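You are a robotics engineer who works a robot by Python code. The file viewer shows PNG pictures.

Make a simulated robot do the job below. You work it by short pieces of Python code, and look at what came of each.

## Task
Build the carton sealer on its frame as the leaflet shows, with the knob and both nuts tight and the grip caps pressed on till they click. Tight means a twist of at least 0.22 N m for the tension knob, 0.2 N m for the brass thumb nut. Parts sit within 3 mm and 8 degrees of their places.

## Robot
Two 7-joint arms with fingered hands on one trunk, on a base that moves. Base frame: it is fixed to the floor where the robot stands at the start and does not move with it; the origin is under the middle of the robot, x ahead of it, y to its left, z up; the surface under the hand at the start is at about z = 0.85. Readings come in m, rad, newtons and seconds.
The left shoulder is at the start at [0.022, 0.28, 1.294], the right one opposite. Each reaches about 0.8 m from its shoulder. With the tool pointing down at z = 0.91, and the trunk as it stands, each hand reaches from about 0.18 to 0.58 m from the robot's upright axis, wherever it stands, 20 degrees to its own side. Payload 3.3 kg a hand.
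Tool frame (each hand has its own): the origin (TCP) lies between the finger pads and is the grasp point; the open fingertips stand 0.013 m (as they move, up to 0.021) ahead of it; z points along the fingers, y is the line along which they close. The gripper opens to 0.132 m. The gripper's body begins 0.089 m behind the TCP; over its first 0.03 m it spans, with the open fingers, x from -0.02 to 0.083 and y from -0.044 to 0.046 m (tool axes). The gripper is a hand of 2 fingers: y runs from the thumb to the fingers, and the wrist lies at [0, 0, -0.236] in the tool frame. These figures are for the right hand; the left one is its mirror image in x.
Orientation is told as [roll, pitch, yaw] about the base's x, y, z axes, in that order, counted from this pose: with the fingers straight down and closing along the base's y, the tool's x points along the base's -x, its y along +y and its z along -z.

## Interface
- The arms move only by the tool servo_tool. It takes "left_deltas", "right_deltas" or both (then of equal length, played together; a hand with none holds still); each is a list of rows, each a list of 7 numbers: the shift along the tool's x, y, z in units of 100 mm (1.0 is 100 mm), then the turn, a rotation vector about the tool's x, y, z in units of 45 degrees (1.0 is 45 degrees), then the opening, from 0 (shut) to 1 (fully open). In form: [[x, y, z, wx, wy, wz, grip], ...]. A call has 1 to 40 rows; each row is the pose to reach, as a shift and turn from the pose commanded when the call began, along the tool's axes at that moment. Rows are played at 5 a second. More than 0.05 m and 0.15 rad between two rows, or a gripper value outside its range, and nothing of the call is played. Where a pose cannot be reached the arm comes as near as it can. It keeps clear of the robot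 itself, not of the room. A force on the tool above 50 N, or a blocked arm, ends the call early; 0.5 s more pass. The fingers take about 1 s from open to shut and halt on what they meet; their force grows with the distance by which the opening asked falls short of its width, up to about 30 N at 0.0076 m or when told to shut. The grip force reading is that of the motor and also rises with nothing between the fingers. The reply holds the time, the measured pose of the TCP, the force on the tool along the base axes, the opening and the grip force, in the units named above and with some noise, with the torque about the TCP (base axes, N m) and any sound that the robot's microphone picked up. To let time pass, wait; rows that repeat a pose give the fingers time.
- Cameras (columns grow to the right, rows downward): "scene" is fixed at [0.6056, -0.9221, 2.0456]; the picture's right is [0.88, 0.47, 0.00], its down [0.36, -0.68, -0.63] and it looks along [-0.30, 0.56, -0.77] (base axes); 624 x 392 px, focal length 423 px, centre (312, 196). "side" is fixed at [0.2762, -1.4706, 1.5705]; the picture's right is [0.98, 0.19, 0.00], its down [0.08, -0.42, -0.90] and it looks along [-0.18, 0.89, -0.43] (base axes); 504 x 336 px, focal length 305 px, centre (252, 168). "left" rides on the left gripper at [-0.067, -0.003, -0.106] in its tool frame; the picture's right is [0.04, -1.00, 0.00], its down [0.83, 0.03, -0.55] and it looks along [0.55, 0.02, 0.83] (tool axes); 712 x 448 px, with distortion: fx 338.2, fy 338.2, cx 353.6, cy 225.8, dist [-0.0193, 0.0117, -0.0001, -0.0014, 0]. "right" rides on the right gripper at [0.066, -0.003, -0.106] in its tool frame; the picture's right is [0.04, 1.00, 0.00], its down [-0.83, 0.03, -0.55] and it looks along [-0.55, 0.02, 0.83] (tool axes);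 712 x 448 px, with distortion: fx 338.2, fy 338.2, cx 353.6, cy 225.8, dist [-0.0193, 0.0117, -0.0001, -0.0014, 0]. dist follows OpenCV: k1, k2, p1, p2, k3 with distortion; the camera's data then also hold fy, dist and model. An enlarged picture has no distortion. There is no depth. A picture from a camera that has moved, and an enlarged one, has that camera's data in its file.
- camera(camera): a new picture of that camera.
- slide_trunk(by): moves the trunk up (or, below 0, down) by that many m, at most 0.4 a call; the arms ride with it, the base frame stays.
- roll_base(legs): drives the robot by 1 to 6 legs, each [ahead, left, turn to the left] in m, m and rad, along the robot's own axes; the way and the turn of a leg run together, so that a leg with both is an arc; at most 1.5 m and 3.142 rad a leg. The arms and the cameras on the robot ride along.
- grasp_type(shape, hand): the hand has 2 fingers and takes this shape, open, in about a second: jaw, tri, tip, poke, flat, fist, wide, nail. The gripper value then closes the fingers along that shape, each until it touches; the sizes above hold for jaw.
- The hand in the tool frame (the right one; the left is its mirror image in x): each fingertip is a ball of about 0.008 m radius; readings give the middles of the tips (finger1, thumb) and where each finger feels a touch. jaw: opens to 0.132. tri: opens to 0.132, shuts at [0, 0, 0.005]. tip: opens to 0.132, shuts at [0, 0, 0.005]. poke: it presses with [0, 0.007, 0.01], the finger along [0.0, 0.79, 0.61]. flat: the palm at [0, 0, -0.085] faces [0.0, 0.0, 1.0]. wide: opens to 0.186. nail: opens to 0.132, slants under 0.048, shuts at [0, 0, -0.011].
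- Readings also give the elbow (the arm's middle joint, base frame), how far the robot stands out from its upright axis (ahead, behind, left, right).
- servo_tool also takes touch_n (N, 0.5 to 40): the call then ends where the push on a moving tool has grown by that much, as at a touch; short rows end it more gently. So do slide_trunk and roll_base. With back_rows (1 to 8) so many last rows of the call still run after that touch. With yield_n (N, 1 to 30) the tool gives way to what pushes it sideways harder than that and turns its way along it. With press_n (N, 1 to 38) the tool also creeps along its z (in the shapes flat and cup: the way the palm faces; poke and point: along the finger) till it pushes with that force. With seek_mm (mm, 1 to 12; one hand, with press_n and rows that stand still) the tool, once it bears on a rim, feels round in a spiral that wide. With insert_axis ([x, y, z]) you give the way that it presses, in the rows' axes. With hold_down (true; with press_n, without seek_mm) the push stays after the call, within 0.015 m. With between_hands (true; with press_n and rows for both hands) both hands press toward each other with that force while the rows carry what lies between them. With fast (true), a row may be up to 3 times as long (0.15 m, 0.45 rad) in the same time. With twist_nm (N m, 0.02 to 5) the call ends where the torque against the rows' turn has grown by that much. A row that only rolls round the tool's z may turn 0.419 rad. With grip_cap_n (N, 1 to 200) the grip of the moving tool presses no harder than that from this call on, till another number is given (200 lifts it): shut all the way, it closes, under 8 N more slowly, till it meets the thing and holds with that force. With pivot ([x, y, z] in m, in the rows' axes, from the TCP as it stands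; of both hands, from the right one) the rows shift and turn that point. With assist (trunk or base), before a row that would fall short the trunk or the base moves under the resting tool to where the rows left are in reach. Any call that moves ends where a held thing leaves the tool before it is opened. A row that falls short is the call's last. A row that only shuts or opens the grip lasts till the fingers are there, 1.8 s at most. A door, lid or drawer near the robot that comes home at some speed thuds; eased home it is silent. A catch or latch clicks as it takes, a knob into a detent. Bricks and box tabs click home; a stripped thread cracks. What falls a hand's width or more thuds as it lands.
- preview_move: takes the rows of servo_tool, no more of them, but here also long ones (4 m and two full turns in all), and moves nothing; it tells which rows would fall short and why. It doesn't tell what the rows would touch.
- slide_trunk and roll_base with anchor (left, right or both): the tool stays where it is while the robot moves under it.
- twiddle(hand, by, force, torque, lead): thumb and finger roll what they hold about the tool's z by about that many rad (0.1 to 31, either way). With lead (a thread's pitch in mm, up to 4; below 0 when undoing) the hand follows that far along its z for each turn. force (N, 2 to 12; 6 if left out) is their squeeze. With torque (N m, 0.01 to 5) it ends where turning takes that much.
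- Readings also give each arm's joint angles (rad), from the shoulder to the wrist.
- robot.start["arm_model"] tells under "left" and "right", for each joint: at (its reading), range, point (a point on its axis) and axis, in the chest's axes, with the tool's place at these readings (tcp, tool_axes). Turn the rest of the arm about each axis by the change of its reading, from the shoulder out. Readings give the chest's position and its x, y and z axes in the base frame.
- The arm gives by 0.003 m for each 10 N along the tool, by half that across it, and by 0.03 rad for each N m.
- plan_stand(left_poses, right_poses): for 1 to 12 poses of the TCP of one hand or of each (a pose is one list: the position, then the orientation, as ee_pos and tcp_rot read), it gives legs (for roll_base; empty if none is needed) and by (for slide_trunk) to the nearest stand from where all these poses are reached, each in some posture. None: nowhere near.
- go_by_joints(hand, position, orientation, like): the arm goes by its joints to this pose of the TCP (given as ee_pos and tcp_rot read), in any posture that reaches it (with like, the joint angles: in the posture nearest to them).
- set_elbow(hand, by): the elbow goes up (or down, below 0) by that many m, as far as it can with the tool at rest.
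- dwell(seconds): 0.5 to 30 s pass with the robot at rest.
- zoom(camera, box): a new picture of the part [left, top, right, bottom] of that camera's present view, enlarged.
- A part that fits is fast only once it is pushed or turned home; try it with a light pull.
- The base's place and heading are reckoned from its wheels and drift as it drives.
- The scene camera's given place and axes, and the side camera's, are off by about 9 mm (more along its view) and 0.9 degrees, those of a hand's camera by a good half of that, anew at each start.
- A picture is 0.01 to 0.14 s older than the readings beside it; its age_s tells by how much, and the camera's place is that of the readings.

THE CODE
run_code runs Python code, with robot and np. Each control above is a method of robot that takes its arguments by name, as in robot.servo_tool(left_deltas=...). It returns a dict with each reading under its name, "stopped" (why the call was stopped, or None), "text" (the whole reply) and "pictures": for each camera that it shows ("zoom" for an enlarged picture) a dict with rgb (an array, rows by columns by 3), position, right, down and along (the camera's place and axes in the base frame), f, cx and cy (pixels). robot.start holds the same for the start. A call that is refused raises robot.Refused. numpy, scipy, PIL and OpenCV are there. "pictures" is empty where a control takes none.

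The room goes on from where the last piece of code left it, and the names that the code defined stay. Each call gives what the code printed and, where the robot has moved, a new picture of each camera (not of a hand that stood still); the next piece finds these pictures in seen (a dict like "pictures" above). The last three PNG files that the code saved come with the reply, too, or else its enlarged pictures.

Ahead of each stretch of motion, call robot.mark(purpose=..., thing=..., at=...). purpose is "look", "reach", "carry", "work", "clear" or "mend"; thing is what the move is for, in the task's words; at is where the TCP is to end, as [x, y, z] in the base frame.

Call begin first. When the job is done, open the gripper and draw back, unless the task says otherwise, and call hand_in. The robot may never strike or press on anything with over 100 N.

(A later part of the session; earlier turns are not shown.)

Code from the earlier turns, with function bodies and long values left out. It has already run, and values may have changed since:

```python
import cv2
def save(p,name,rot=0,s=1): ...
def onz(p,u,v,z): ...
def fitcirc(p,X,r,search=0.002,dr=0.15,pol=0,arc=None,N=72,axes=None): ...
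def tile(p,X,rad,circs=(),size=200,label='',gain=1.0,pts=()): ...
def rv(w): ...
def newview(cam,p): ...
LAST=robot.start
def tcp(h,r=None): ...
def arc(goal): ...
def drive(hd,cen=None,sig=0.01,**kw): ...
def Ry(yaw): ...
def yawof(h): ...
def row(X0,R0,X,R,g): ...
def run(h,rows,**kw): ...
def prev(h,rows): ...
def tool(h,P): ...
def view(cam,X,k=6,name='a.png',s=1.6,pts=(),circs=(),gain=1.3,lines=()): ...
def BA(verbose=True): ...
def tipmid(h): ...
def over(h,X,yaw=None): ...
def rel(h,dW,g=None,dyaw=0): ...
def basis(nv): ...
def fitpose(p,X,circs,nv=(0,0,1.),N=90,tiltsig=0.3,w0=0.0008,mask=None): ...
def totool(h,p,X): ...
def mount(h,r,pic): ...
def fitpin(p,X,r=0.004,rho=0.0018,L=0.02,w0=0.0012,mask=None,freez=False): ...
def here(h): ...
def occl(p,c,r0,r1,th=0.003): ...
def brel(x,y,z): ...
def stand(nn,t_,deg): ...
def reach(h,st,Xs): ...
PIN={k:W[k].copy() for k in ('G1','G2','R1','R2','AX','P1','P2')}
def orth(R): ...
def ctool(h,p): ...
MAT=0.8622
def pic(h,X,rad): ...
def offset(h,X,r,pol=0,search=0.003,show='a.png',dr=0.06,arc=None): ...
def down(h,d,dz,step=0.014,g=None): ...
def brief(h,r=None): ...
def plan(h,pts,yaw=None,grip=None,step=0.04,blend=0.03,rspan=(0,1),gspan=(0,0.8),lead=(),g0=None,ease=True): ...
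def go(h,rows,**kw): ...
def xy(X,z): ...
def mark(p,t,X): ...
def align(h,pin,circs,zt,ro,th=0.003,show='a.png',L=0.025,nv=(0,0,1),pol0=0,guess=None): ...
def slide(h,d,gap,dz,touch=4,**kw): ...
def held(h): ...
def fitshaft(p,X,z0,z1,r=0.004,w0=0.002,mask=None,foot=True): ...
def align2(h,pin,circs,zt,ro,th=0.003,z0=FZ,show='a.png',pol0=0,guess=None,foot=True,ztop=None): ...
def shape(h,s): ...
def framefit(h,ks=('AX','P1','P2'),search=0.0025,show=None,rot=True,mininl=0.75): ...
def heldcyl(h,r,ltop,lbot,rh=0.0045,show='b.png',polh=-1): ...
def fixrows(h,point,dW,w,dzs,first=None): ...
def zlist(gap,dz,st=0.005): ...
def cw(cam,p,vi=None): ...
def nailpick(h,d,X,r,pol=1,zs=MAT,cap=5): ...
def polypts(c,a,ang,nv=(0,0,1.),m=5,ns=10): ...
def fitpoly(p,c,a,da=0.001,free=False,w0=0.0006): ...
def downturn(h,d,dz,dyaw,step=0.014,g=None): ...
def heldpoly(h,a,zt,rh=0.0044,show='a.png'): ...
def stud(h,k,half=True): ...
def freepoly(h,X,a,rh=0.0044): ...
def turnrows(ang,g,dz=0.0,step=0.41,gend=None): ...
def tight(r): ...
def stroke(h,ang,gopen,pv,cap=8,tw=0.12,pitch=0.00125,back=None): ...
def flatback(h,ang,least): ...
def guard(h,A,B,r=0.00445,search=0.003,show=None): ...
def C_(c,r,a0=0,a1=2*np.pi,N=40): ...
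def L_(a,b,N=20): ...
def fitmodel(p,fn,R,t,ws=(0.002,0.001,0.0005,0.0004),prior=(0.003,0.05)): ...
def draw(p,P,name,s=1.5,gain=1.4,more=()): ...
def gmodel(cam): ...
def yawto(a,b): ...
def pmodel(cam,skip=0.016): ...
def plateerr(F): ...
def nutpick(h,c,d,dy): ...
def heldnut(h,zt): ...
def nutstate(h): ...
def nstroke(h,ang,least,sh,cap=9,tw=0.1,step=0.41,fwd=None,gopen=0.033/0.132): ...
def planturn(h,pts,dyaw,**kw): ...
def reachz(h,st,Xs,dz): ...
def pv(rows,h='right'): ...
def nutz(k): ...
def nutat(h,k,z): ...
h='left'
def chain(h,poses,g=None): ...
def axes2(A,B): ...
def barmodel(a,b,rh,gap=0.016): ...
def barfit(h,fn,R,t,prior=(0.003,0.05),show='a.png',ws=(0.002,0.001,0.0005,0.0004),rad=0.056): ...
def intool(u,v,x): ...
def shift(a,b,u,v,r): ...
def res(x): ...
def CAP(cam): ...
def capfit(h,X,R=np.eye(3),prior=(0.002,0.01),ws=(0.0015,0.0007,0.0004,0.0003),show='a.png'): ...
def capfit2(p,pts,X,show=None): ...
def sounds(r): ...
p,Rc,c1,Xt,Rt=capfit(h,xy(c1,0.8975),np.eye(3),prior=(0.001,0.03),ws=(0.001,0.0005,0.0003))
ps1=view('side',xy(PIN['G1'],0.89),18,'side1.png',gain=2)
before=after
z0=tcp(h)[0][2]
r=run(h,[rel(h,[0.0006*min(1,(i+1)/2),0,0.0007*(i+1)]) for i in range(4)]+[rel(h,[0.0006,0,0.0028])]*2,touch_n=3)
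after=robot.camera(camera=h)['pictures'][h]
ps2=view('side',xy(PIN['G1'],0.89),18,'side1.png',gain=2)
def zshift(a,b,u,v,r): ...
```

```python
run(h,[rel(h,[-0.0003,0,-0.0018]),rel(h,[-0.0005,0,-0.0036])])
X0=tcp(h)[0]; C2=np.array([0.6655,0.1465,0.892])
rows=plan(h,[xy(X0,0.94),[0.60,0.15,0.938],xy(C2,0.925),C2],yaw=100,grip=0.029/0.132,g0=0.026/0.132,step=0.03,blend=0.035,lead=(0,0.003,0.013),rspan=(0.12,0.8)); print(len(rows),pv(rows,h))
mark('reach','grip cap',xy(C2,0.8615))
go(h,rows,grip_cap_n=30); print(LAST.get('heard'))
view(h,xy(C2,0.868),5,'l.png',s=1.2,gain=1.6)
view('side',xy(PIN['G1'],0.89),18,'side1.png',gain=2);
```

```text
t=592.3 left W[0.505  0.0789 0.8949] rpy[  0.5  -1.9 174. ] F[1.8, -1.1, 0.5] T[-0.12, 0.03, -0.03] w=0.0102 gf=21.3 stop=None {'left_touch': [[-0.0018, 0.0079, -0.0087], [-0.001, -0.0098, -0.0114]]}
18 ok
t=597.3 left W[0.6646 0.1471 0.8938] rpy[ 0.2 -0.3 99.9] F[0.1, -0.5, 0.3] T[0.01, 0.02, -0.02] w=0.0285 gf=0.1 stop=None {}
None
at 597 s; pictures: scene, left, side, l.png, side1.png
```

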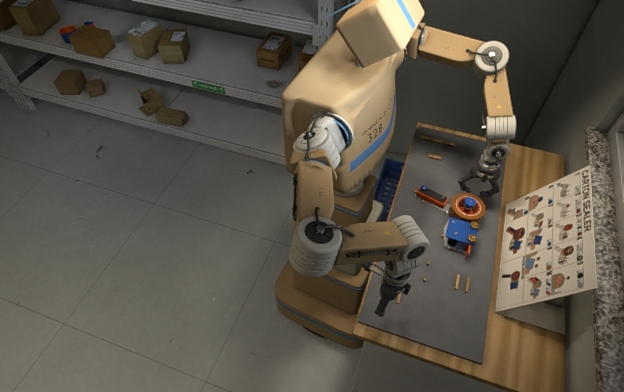

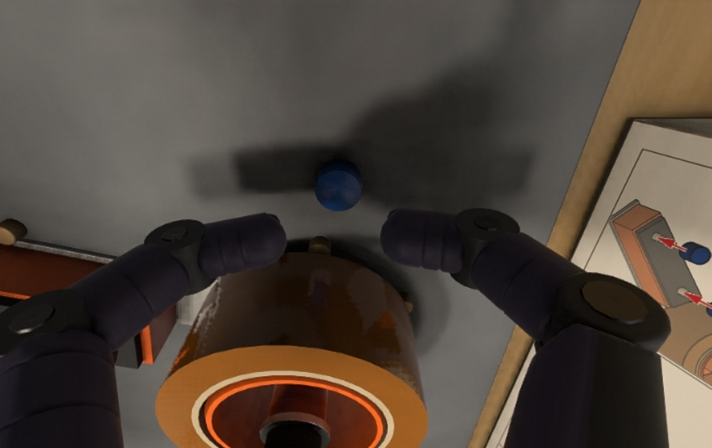

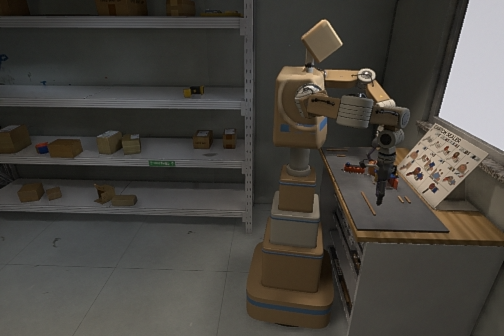

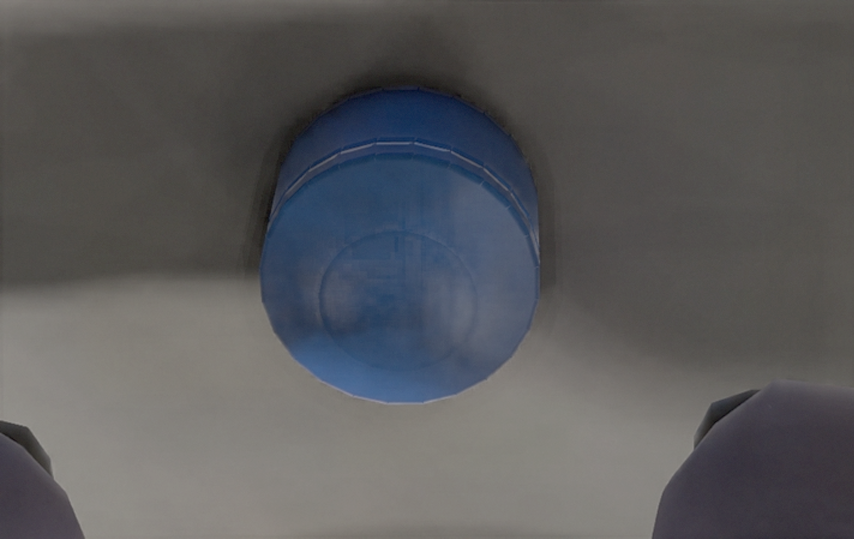

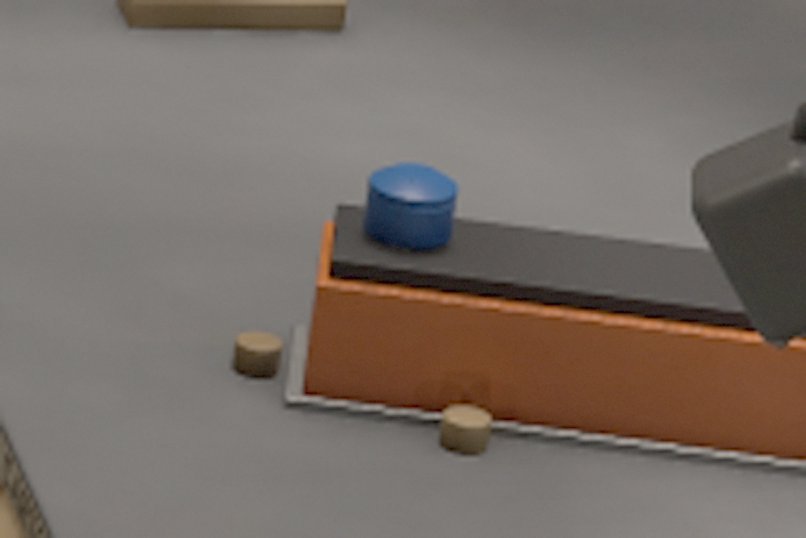

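```python
p=view(h,xy(C2,0.868),5,None); Xt,Rt=ctool(h,p)
c2=xy(onz(p,399/1.2,298/1.2,MAT+0.0135),MAT)
p,Rc,c2,Xt,Rt=capfit(h,c2,prior=(0.0005,0.005),ws=(0.0007,0.0004,0.0003),show=None)
GN=np.array([0,-0.0008,0]); d=c2-(Xt+Rt@GN); print(d*1000)
run(h,down(h,d,0.8613-tcp(h)[0][2],g=0.028/0.132))
p,Rc,c2,Xt,Rt=capfit(h,c2,prior=(0.0007,0.005)); print(LAST['left_fingertips'])
```

```text
cap base [0.6638 0.1475 0.8612] tilt [-0.1 -0.4] in tool [ 0.8 -0.4 31.6] inl 0.7
[ -0.4047  -0.6446 -31.5696]
t=598.5 left W[0.6625 0.1461 0.8595] rpy[ 0.2 -0.3 99.9] F[0.7, 0.3, -0.4] T[0.01, -0.03, 0.02] w=0.0285 gf=0.0 stop=None {}
cap base [0.6634 0.1468 0.8619] tilt [-0.6  6.2] in tool [ 0.2 -1.9 -1.9] inl 0.7
[[0.0001, 0.0219, -0.011], [0.0001, -0.0231, -0.0113]]
at 599 s; pictures: scene, left, side, a.png
```

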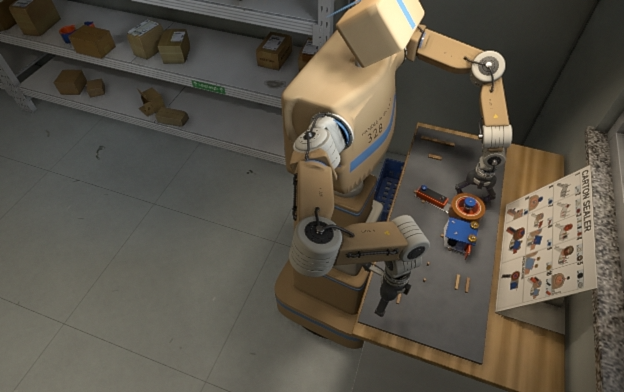

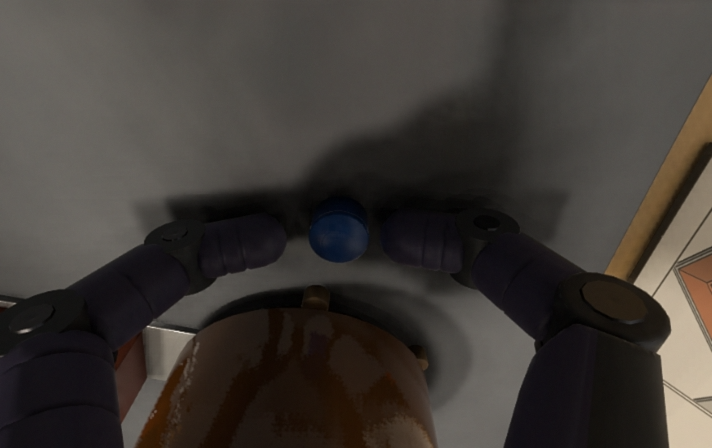

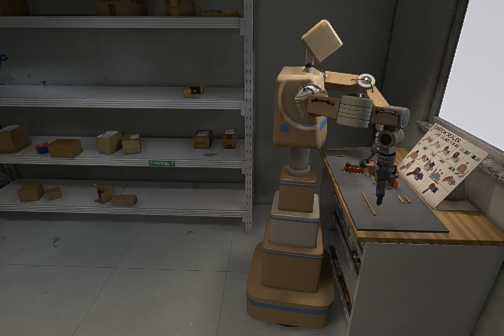

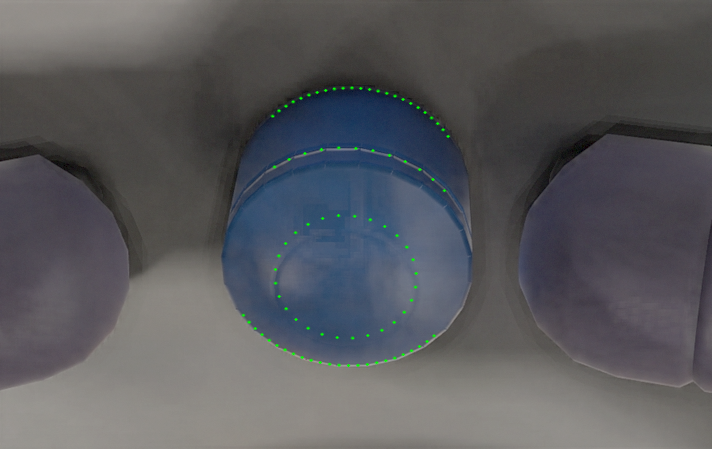

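```python
def CAP(cam):
    a=np.arctan2(cam[1],cam[0])
    return [C_([0,0,0],0.009,a-0.9,a+0.9,24),C_([0,0,0.011],0.009,a+np.pi-0.85,a+np.pi+0.85,24),C_([0,0,0.009],0.009,a-0.8,a+0.8,16),C_([0,0,0.0135],0.005,N=28)]
q=[0.0,-0.012,-0.014,0,0,0]
run(h,[q+[0.024/0.132]]+[q+[0.0]]*4,grip_cap_n=13); print(LAST['left_fingertips']); assert held(h)
p,Rc,c2,Xt,Rt=capfit(h,c2,prior=(0.0007,0.01),ws=(0.0008,0.0004,0.0003),show='b.png'); TC=Rt.T@(c2-Xt); print(TC,tcp(h)[0][2]-MAT)
assert np.linalg.norm(TC[:2])<0.003
X0=tcp(h)[0]; G2t=PIN['G2']+[0.0008,0.0006,0]; T=G2t+[0,0,0.024]-Ry(174)@TC
rows=plan(h,[xy(X0,0.93),[0.585,0.15,0.936],xy(T,0.936),T],yaw=174,step=0.026,blend=0.035,lead=(0.005,0.013),rspan=(0.25,0.85)); print(len(rows),pv(rows,h))
mark('carry','grip cap',xy(T,0.895))
go(h,rows); assert held(h)
Xt,Rt=ctool(h,here(h)); p,Rc,c2,Xt,Rt=capfit(h,Xt+Rt@TC,prior=(0.0007,0.03),ws=(0.0008,0.0004,0.0003))
```

```text
t=600.4 left W[0.6641 0.1462 0.8611] rpy[ 0.2 -0.3 99.9] F[-0.2, -0.2, 0.2] T[-0.02, -0.01, 0.02] w=0.0131 gf=12.7 stop=None {'left_mean force': [0.0, -0.54, 0.0], 'left_touch': [[-0.0003, 0.0081, -0.0087], [-0.0011, -0.0092, -0.0104]]}
[[-0.0001, 0.0147, -0.0115], [0.0, -0.0146, -0.0117]]
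cap base [0.6622 0.1477 0.8631] tilt [4.2 0.7] in tool [-0.3  0.5 -2. ] inl 0.45
[-0.0003  0.0005 -0.002 ] -0.0010844250003405609
19 ok
t=604.5 left W[0.5746 0.0725 0.9289] rpy[  0.1   0.2 174.1] F[0.3, 1.8, -1.0] T[0.0, -0.03, -0.03] w=0.0127 gf=12.9 stop=None {'left_touch': [[-0.0014, 0.0083, -0.0091], [-0.0012, -0.0098, -0.0095]]}
cap base [0.5724 0.0721 0.9285] tilt [0.4 0.3] in tool [-0.4  0.7 -1.7] inl 0.26
at 605 s; pictures: scene, left, side, b.png, a.png
```

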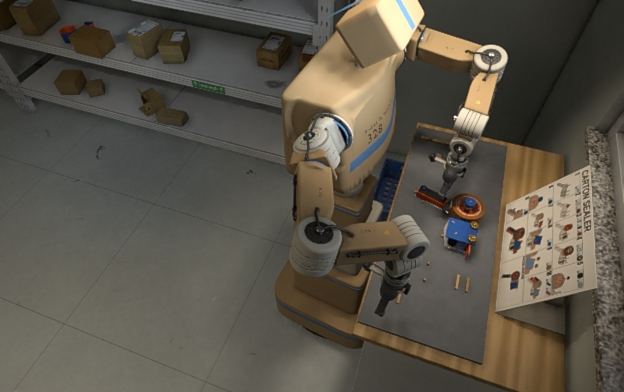

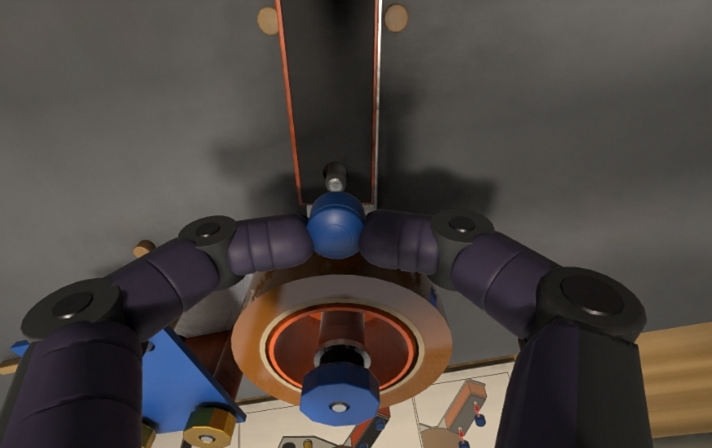

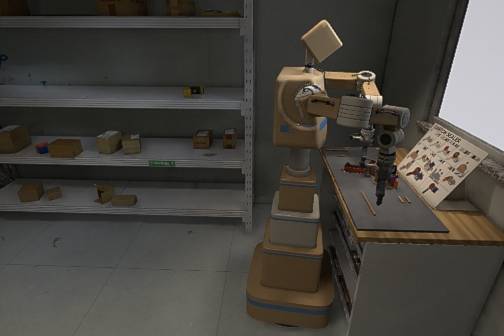

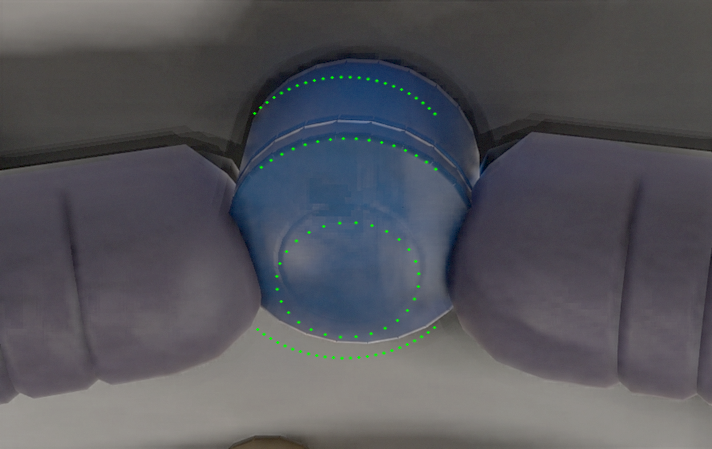

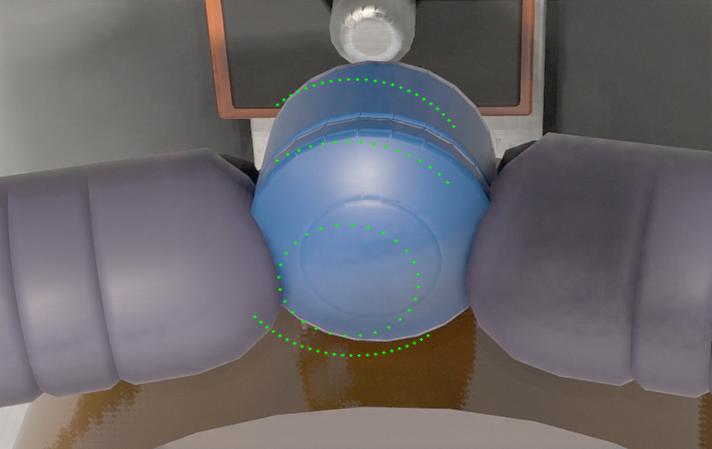

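```python
pts=dict(base=[(383,62),(340,66),(303,87),(277,120),(425,70),(465,98),(488,135)],rim=[(372,130),(320,139),(280,167),(425,140),(465,170),(375,341),(330,333),(295,315),(420,336),(460,316)],ring=[(372,197),(301,258),(441,258),(372,317),(322,214),(421,214),(322,300),(421,300)])
t0,R0_,e=capfit2(p,pts,Xt+Rt@[-0.001,-0.001,-0.002]); print(t0,np.degrees(R0_[:2,2]),e,(Rt.T@(t0-Xt)*1000).round(1))
p,Rc,c2,Xt,Rt=capfit(h,t0,R0_,prior=(0.0005,0.03),ws=(0.0004,0.0003))
q=pic(h,PIN['G2'],0.008); g2,i2=fitpin(q,G2t,L=0.006,w0=0.002); g2b,rr,i3,_=fitcirc(q,g2,0.0024,0.001,0.1,0); print('G2',g2,i2,g2b,rr,i3,'d',((g2-c2)*1000).round(1))
save(tile(q,g2,0.008,[(g2,0.0023),(g2-[0,0,0.0018],0.004)],size=330,gain=1.8),'b.png')
view('scene',xy(PIN['G2'],0.915),16,'scene.png',gain=2,circs=[(c2,0.009),(c2+Rc[:,2]*0.011,0.009),(g2,0.0023)]);
```

```text
[0.5715 0.0741 0.9285] [-3.2897  0.2181] 0.09414927622505381 [-1.6 -1.2 -1.7]
cap base [0.571  0.0742 0.929 ] tilt [-2.3 -0.4] in tool [-2.1 -1.3 -2.3] inl 0.93
G2 [0.5719 0.0721 0.9051] 0.8571428571428571 [0.5722 0.0721 0.9051] 0.0024307851891320143 0.4444444444444444 d [  0.9  -2.1 -23.9]
at 605 s; pictures: a.png, b.png, scene.png
```

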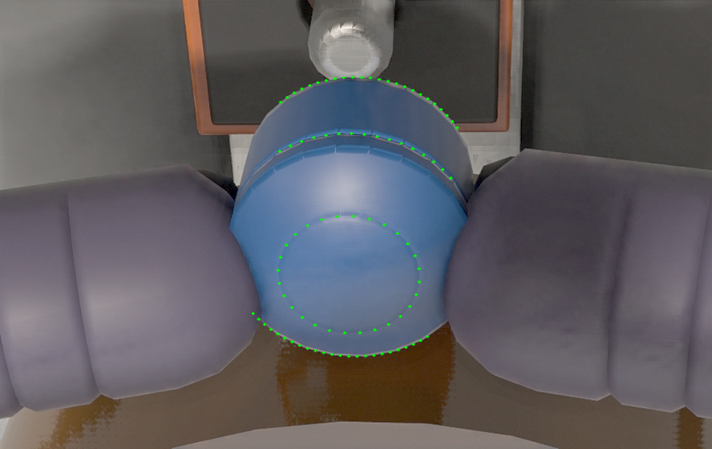

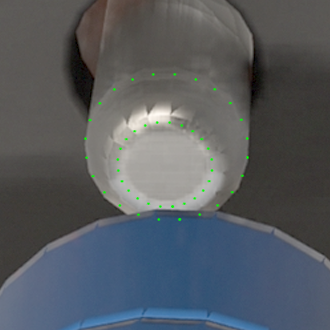

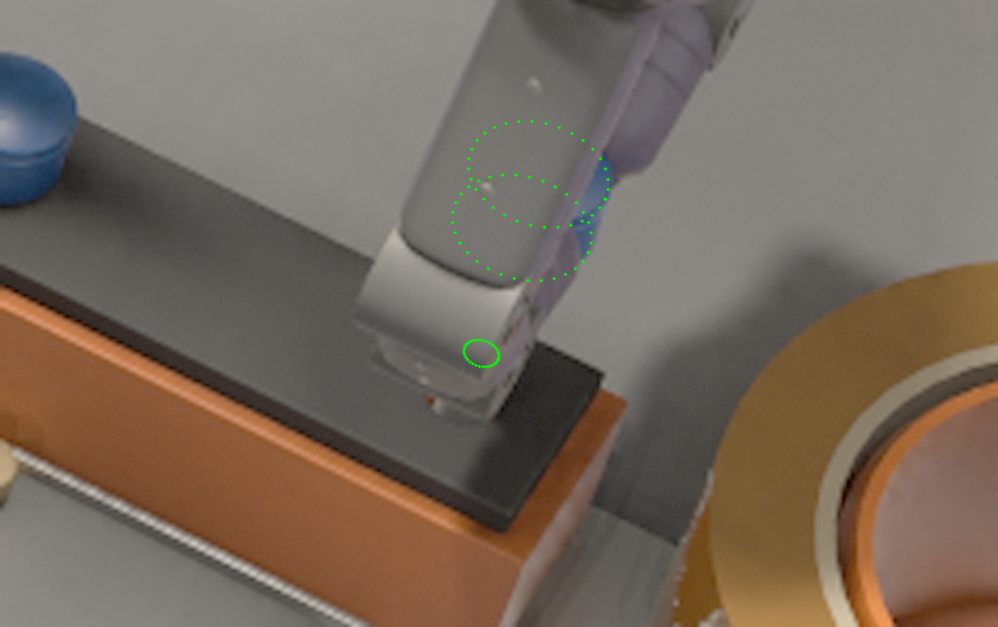

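```python
TC=np.array([-0.002,-0.0013,-0.0021]); cb=Xt+Rt@TC; gap=tcp(h)[0][2]+0.0015-0.9051; print(gap)
run(h,fixrows(h,cb,[0.0013,-0.0021,0],[0,np.radians(2.0),0],[-(gap-0.003)*u for u in(0.3,0.65,0.9,1)],first=3))
Xt,Rt=ctool(h,here(h)); p,Rc,c2,Xt,Rt=capfit(h,Xt+Rt@[-0.0021,-0.0013,-0.0023],rv([0,-0.006,0]),prior=(0.0005,0.03),ws=(0.0005,0.0004,0.0003))
q=pic(h,xy(PIN['G2'],0.897),0.01); g2s,i1=fitshaft(q,G2t,0.8925,0.897,foot=False); print('G2',g2s,i1,((g2s-c2)*1000).round(1))
view('scene',xy(PIN['G2'],0.91),18,'scene.png',gain=2,circs=[(c2,0.009),(c2+Rc[:,2]*0.011,0.009)]);
```

```text
0.02531370682397649
t=605.6 left W[0.576  0.0695 0.9051] rpy[  0.3  -1.8 174. ] F[-0.2, 0.8, -0.3] T[0.03, 0.0, 0.04] w=0.0127 gf=13.3 stop=None {'left_touch': [[-0.001, 0.008, -0.0091], [-0.0007, -0.0096, -0.01]]}
cap base [0.5727 0.0699 0.9078] tilt [-0.1 -0.3] in tool [-2.  -1.3 -2.2] inl 0.83
G2 [0.567  0.0731 0.9051] 0.3958333333333333 [-5.7  3.1 -2.7]
at 606 s; pictures: scene, left, side, a.png, scene.png
```

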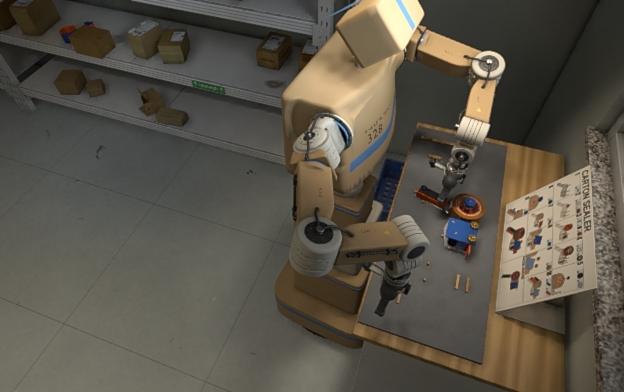

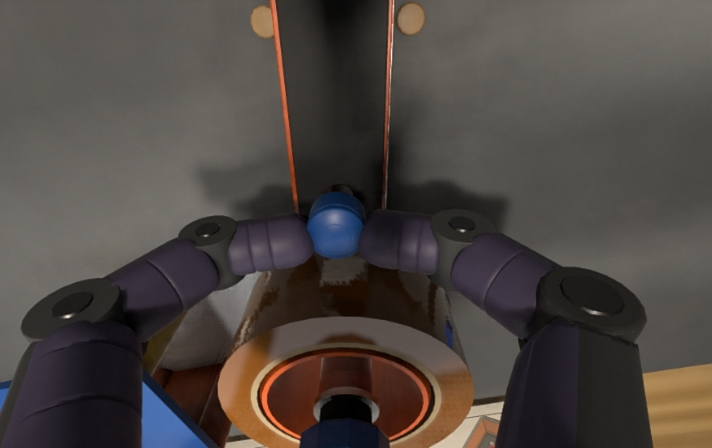

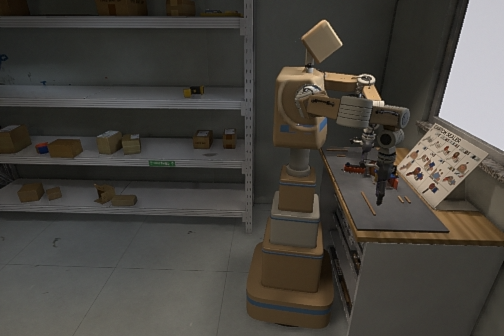

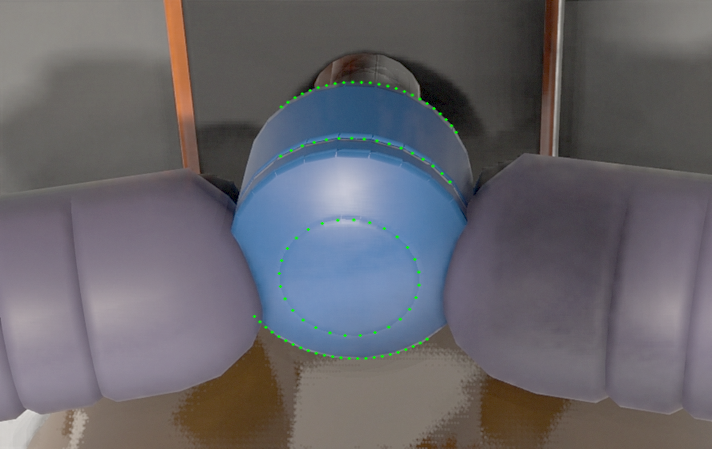

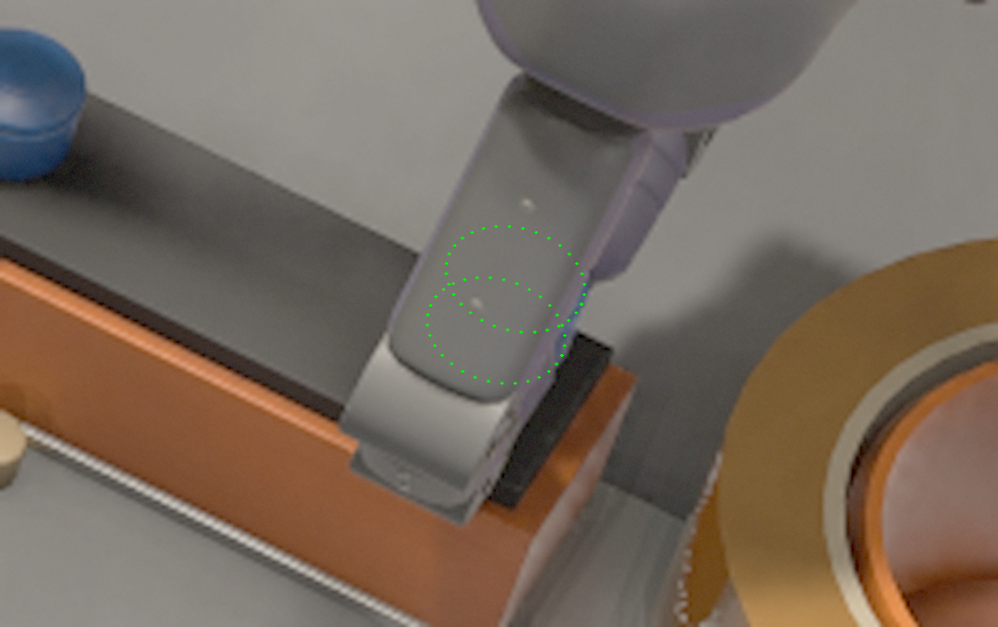

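```python
r=run(h,[rel(h,[-0.0002,0.0007,z]) for z in(-0.001,-0.0035,-0.006,-0.008,-0.010,-0.012,-0.0135)],touch_n=4); print(r.get('heard'))
Xt,Rt=ctool(h,here(h)); p,Rc,c2,Xt,Rt=capfit(h,Xt+Rt@[-0.002,-0.0013,-0.0028],rv([0,-0.004,0]),prior=(0.0007,0.03),ws=(0.0006,0.0004,0.0003))
```

```text
t=607.6 left W[0.5762 0.072  0.8964] rpy[  0.4  -1.8 174. ] F[0.2, -0.5, 0.3] T[0.0, -0.01, 0.0] w=0.0127 gf=13.2 stop=stopped in row 7 (left hand): the force on the tool changed by as much as was asked; the commanded pose now li {'left_touch': [[-0.0019, 0.0084, -0.0086], [-0.0007, -0.0102, -0.0113]]}
None
cap base [0.5718 0.0734 0.8971] tilt [ 0.2 -0.6] in tool [-2.1 -1.4 -2.4] inl 0.96
at 608 s; pictures: scene, left, side, a.png
```

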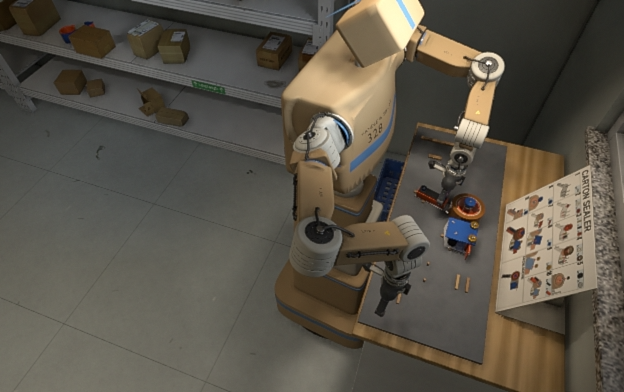

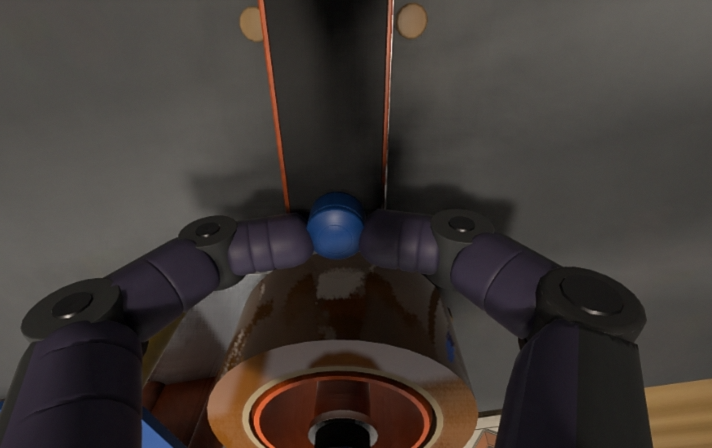

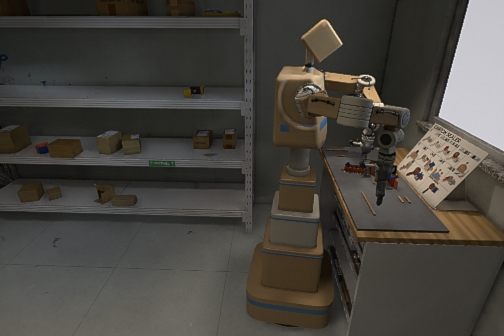

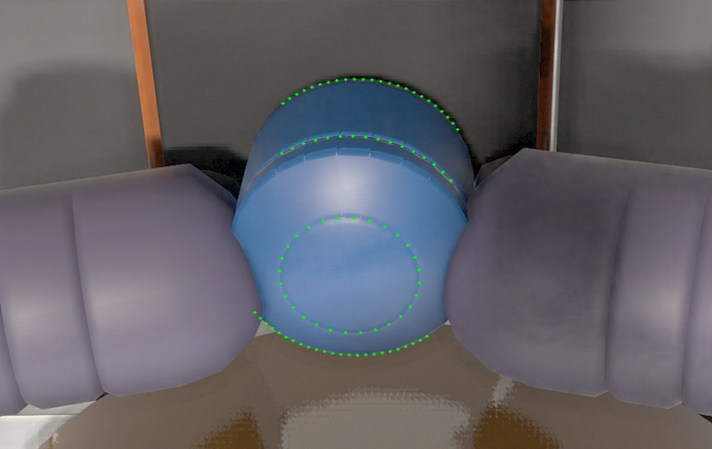

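```python
mark('work','grip cap',xy(G2t,0.894)); z0=tcp(h)[0][2]
r=run(h,[rel(h,[0,0,-0.0011*(i+1)]) for i in range(7)],touch_n=15,grip_cap_n=22); print(r.get('heard'),z0-tcp(h)[0][2],LAST['left_fingertips'])
Xt,Rt=ctool(h,here(h)); p,Rc,c2,Xt,Rt=capfit(h,Xt+Rt@[-0.002,-0.0015,-0.0045],np.eye(3),prior=(0.001,0.03),ws=(0.001,0.0005,0.0003))
```

```text
t=609.7 left W[0.5752 0.0703 0.8948] rpy[  0.4  -1.8 174.1] F[-0.3, 1.9, 3.4] T[-0.01, 0.05, 0.01] w=0.0128 gf=22.0 stop=stopped in row 7 (left hand): the force on the tool changed by as much as was asked; the commanded pose now li {'left_touch': [[-0.0019, 0.0078, -0.0069], [-0.0012, -0.0099, -0.0077]], 'heard': 'snap'}
snap 0.0016000266855681344 [[-0.0001, 0.0141, -0.0116], [0.0001, -0.0145, -0.0117]]
cap base [0.5687 0.0721 0.9023] tilt [4.7 2.4] in tool [-4.9 -1.2 -7.9] inl 0.55
at 610 s; pictures: scene, side, a.png
```

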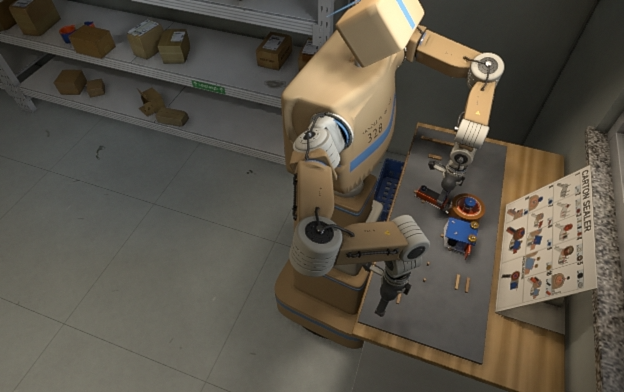

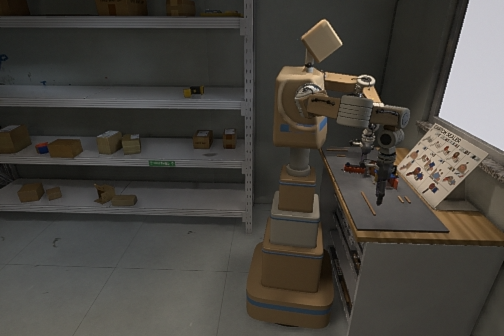

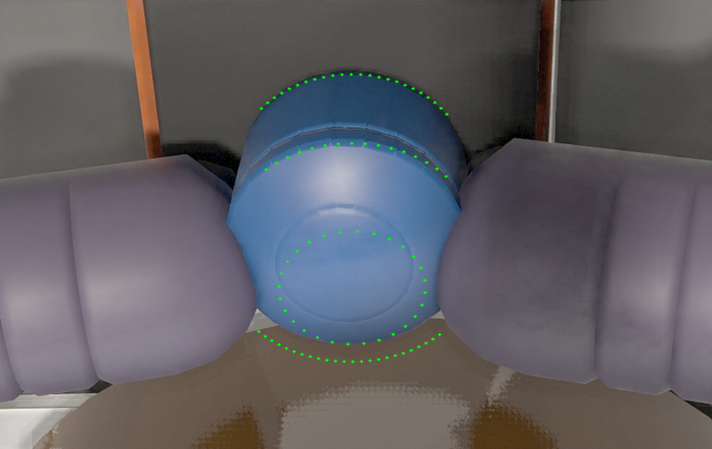

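```python
ps0=view('side',xy(PIN['G1'],0.89),18,None); before=robot.camera(camera=h)['pictures'][h]; z0=tcp(h)[0][2]
r=run(h,[rel(h,[0,0,z]) for z in(0.0012,0.0024,0.0033,0.0033,0.0033)]); print(r.get('heard'),tcp(h)[0][2]-z0,LAST['left_fingertips'])
after=robot.camera(camera=h)['pictures'][h]; ps1=view('side',xy(PIN['G1'],0.89),18,'side1.png',gain=2)
print('cap',shift(before,after,338,228,22),'peg',shift(before,after,412,22,18))
print('frame end',zshift(ps0,ps1,305,395,14),'cap1',zshift(ps0,ps1,410,205,36),'peg',zshift(ps0,ps1,258,355,16))
```

```text
t=610.8 left W[0.5748 0.0717 0.8937] rpy[  0.4  -1.8 174. ] F[2.4, 0.5, -5.2] T[-0.01, 0.0, 0.0] w=0.0112 gf=21.8 stop=None {'left_mean force': [1.49, 0.02, -4.34], 'left_touch': [[-0.002, 0.0088, -0.007], [-0.0013, -0.0103, -0.0087]]}
None -0.001099996887134913 [[-0.0003, 0.0128, -0.0111], [0.0009, -0.0151, -0.0117]]
cap (array([ 0.22, -1.55], dtype=float32), 0.994) peg (array([-0.44, -0.15], dtype=float32), 0.984)
frame end (array([ 0.01, -0.  ], dtype=float32), 1.0) cap1 (array([-0.02, -0.05], dtype=float32), 0.999) peg (array([-0.  , -0.01], dtype=float32), 1.0)
at 611 s; pictures: scene, side, side1.png
```

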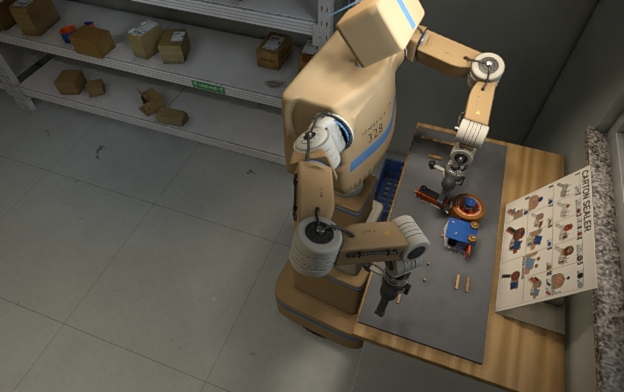

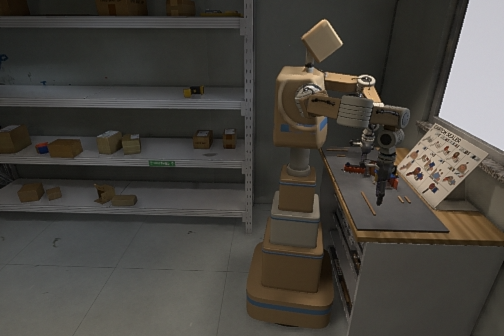

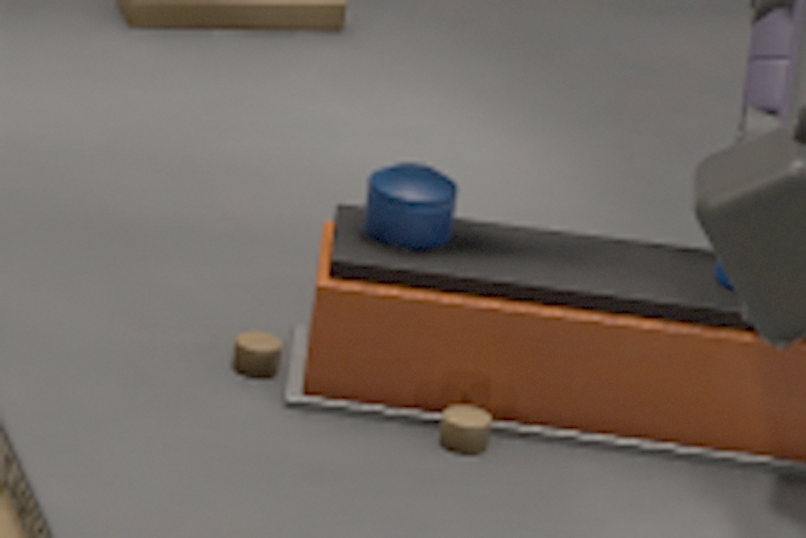

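```python
def big(p,box,s=4): 
    im=p['rgb'][box[1]:box[3],box[0]:box[2]]; return (255*(cv2.resize(im,None,fx=s,fy=s,interpolation=cv2.INTER_CUBIC)/255.)**(1/1.8)).astype(np.uint8)
box=(140,90,504,310)
a_,b_=big(ps2,box,3),big(ps1,box,3)
for im in(a_,b_):
    for y in range(0,im.shape[0],60): im[y,::4]=(0,255,255)
save(np.vstack([a_,b_]),'cmp.png')
for u in(200,230,260,330,380,430,480,500):
    out=[]
    for p_ in(ps2,ps1):
        col=p_['rgb'][:,u-3:u+4].astype(float).mean(1); red=col[:,0]-col[:,2]; v0=int(np.where(red>25)[0].max()); out.append((v0,col[v0:v0+16].mean(1).round().astype(int).tolist()))
    print(u,out[0],'|',out[1])
```

```text
200 (237, [16, 18, 27, 38, 44, 40, 32, 26, 26, 23, 16, 7, 1, 0, 1, 1]) | (246, [13, 27, 46, 59, 63, 57, 47, 35, 23, 17, 18, 24, 32, 41, 48, 48])
230 (242, [26, 32, 36, 36, 34, 31, 28, 23, 20, 16, 11, 5, 2, 0, 2, 3]) | (249, [14, 10, 11, 32, 63, 83, 73, 44, 18, 11, 17, 22, 26, 31, 36, 40])
260 (245, [15, 17, 30, 44, 50, 41, 27, 17, 18, 20, 14, 7, 2, 1, 1, 1]) | (252, [12, 8, 9, 26, 45, 58, 57, 48, 35, 25, 16, 12, 14, 19, 27, 34])
330 (256, [17, 21, 34, 45, 46, 37, 26, 20, 18, 15, 9, 5, 1, 1, 1, 2]) | (262, [14, 11, 8, 23, 53, 79, 79, 54, 24, 10, 12, 19, 24, 30, 37, 40])
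380 (263, [18, 15, 17, 25, 32, 34, 29, 22, 19, 18, 14, 8, 3, 0, 0, 1]) | (270, [13, 34, 58, 71, 65, 50, 35, 27, 22, 19, 20, 25, 32, 39, 44, 45])
430 (271, [27, 38, 44, 43, 36, 31, 29, 28, 24, 21, 16, 9, 3, 1, 1, 4]) | (276, [15, 12, 18, 42, 68, 76, 60, 34, 16, 14, 18, 21, 26, 30, 34, 35])
480 (278, [25, 50, 78, 90, 74, 47, 30, 32, 35, 29, 21, 13, 9, 8, 9, 12]) | (283, [12, 23, 40, 51, 48, 35, 23, 18, 18, 17, 17, 17, 20, 24, 27, 29])
500 (281, [33, 65, 93, 95, 70, 40, 27, 30, 31, 25, 18, 12, 7, 5, 7, 10]) | (284, [14, 11, 11, 14, 17, 21, 22, 22, 19, 17, 14, 11, 11, 10, 9, 9])
at 611 s; pictures: cmp.png
```

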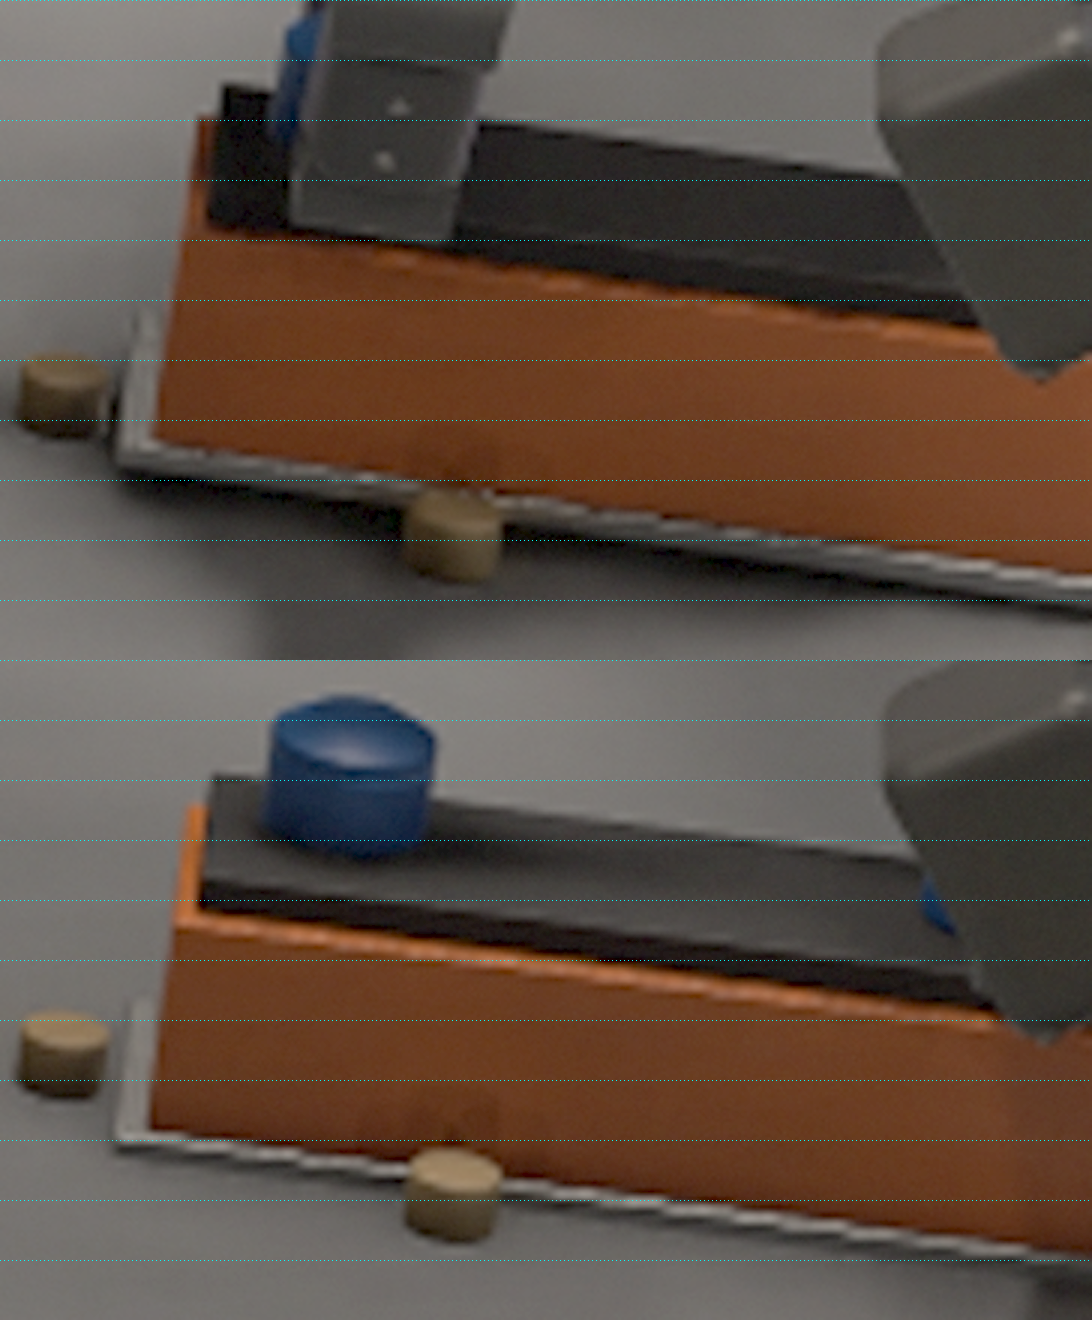

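```python
X0=tcp(h)[0]; PKL=np.array([0.53,0.27,1.01])
rows=plan(h,[xy(X0,0.975),PKL],yaw=160,grip=1.0,g0=0.026/0.132,step=0.035,blend=0.04,lead=(-0.0012,0.002,0.013,0.032),gspan=(0.2,1)); print(len(rows),pv(rows,h))
mark('clear','grip cap',PKL)
go(h,rows,grip_cap_n=30); print(LAST.get('heard'))
view('scene',[0.61,0.01,0.9],6,'scene.png',gain=1.6,s=1.9)
view('side',[0.55,0.05,0.9],10,'side.png',gain=1.6)
view(h,[0.6,0.03,0.9],2.0,'l.png',gain=1.5,s=1.6);
```

```text
13 ok
t=613.9 left W[0.5299 0.2674 1.014 ] rpy[  0.1   0.2 160.4] F[0.7, 0.1, -0.3] T[0.0, -0.03, -0.01] w=0.1309 gf=0.1 stop=None {}
None
at 614 s; pictures: scene, left, side, scene.png, side.png, l.png
```

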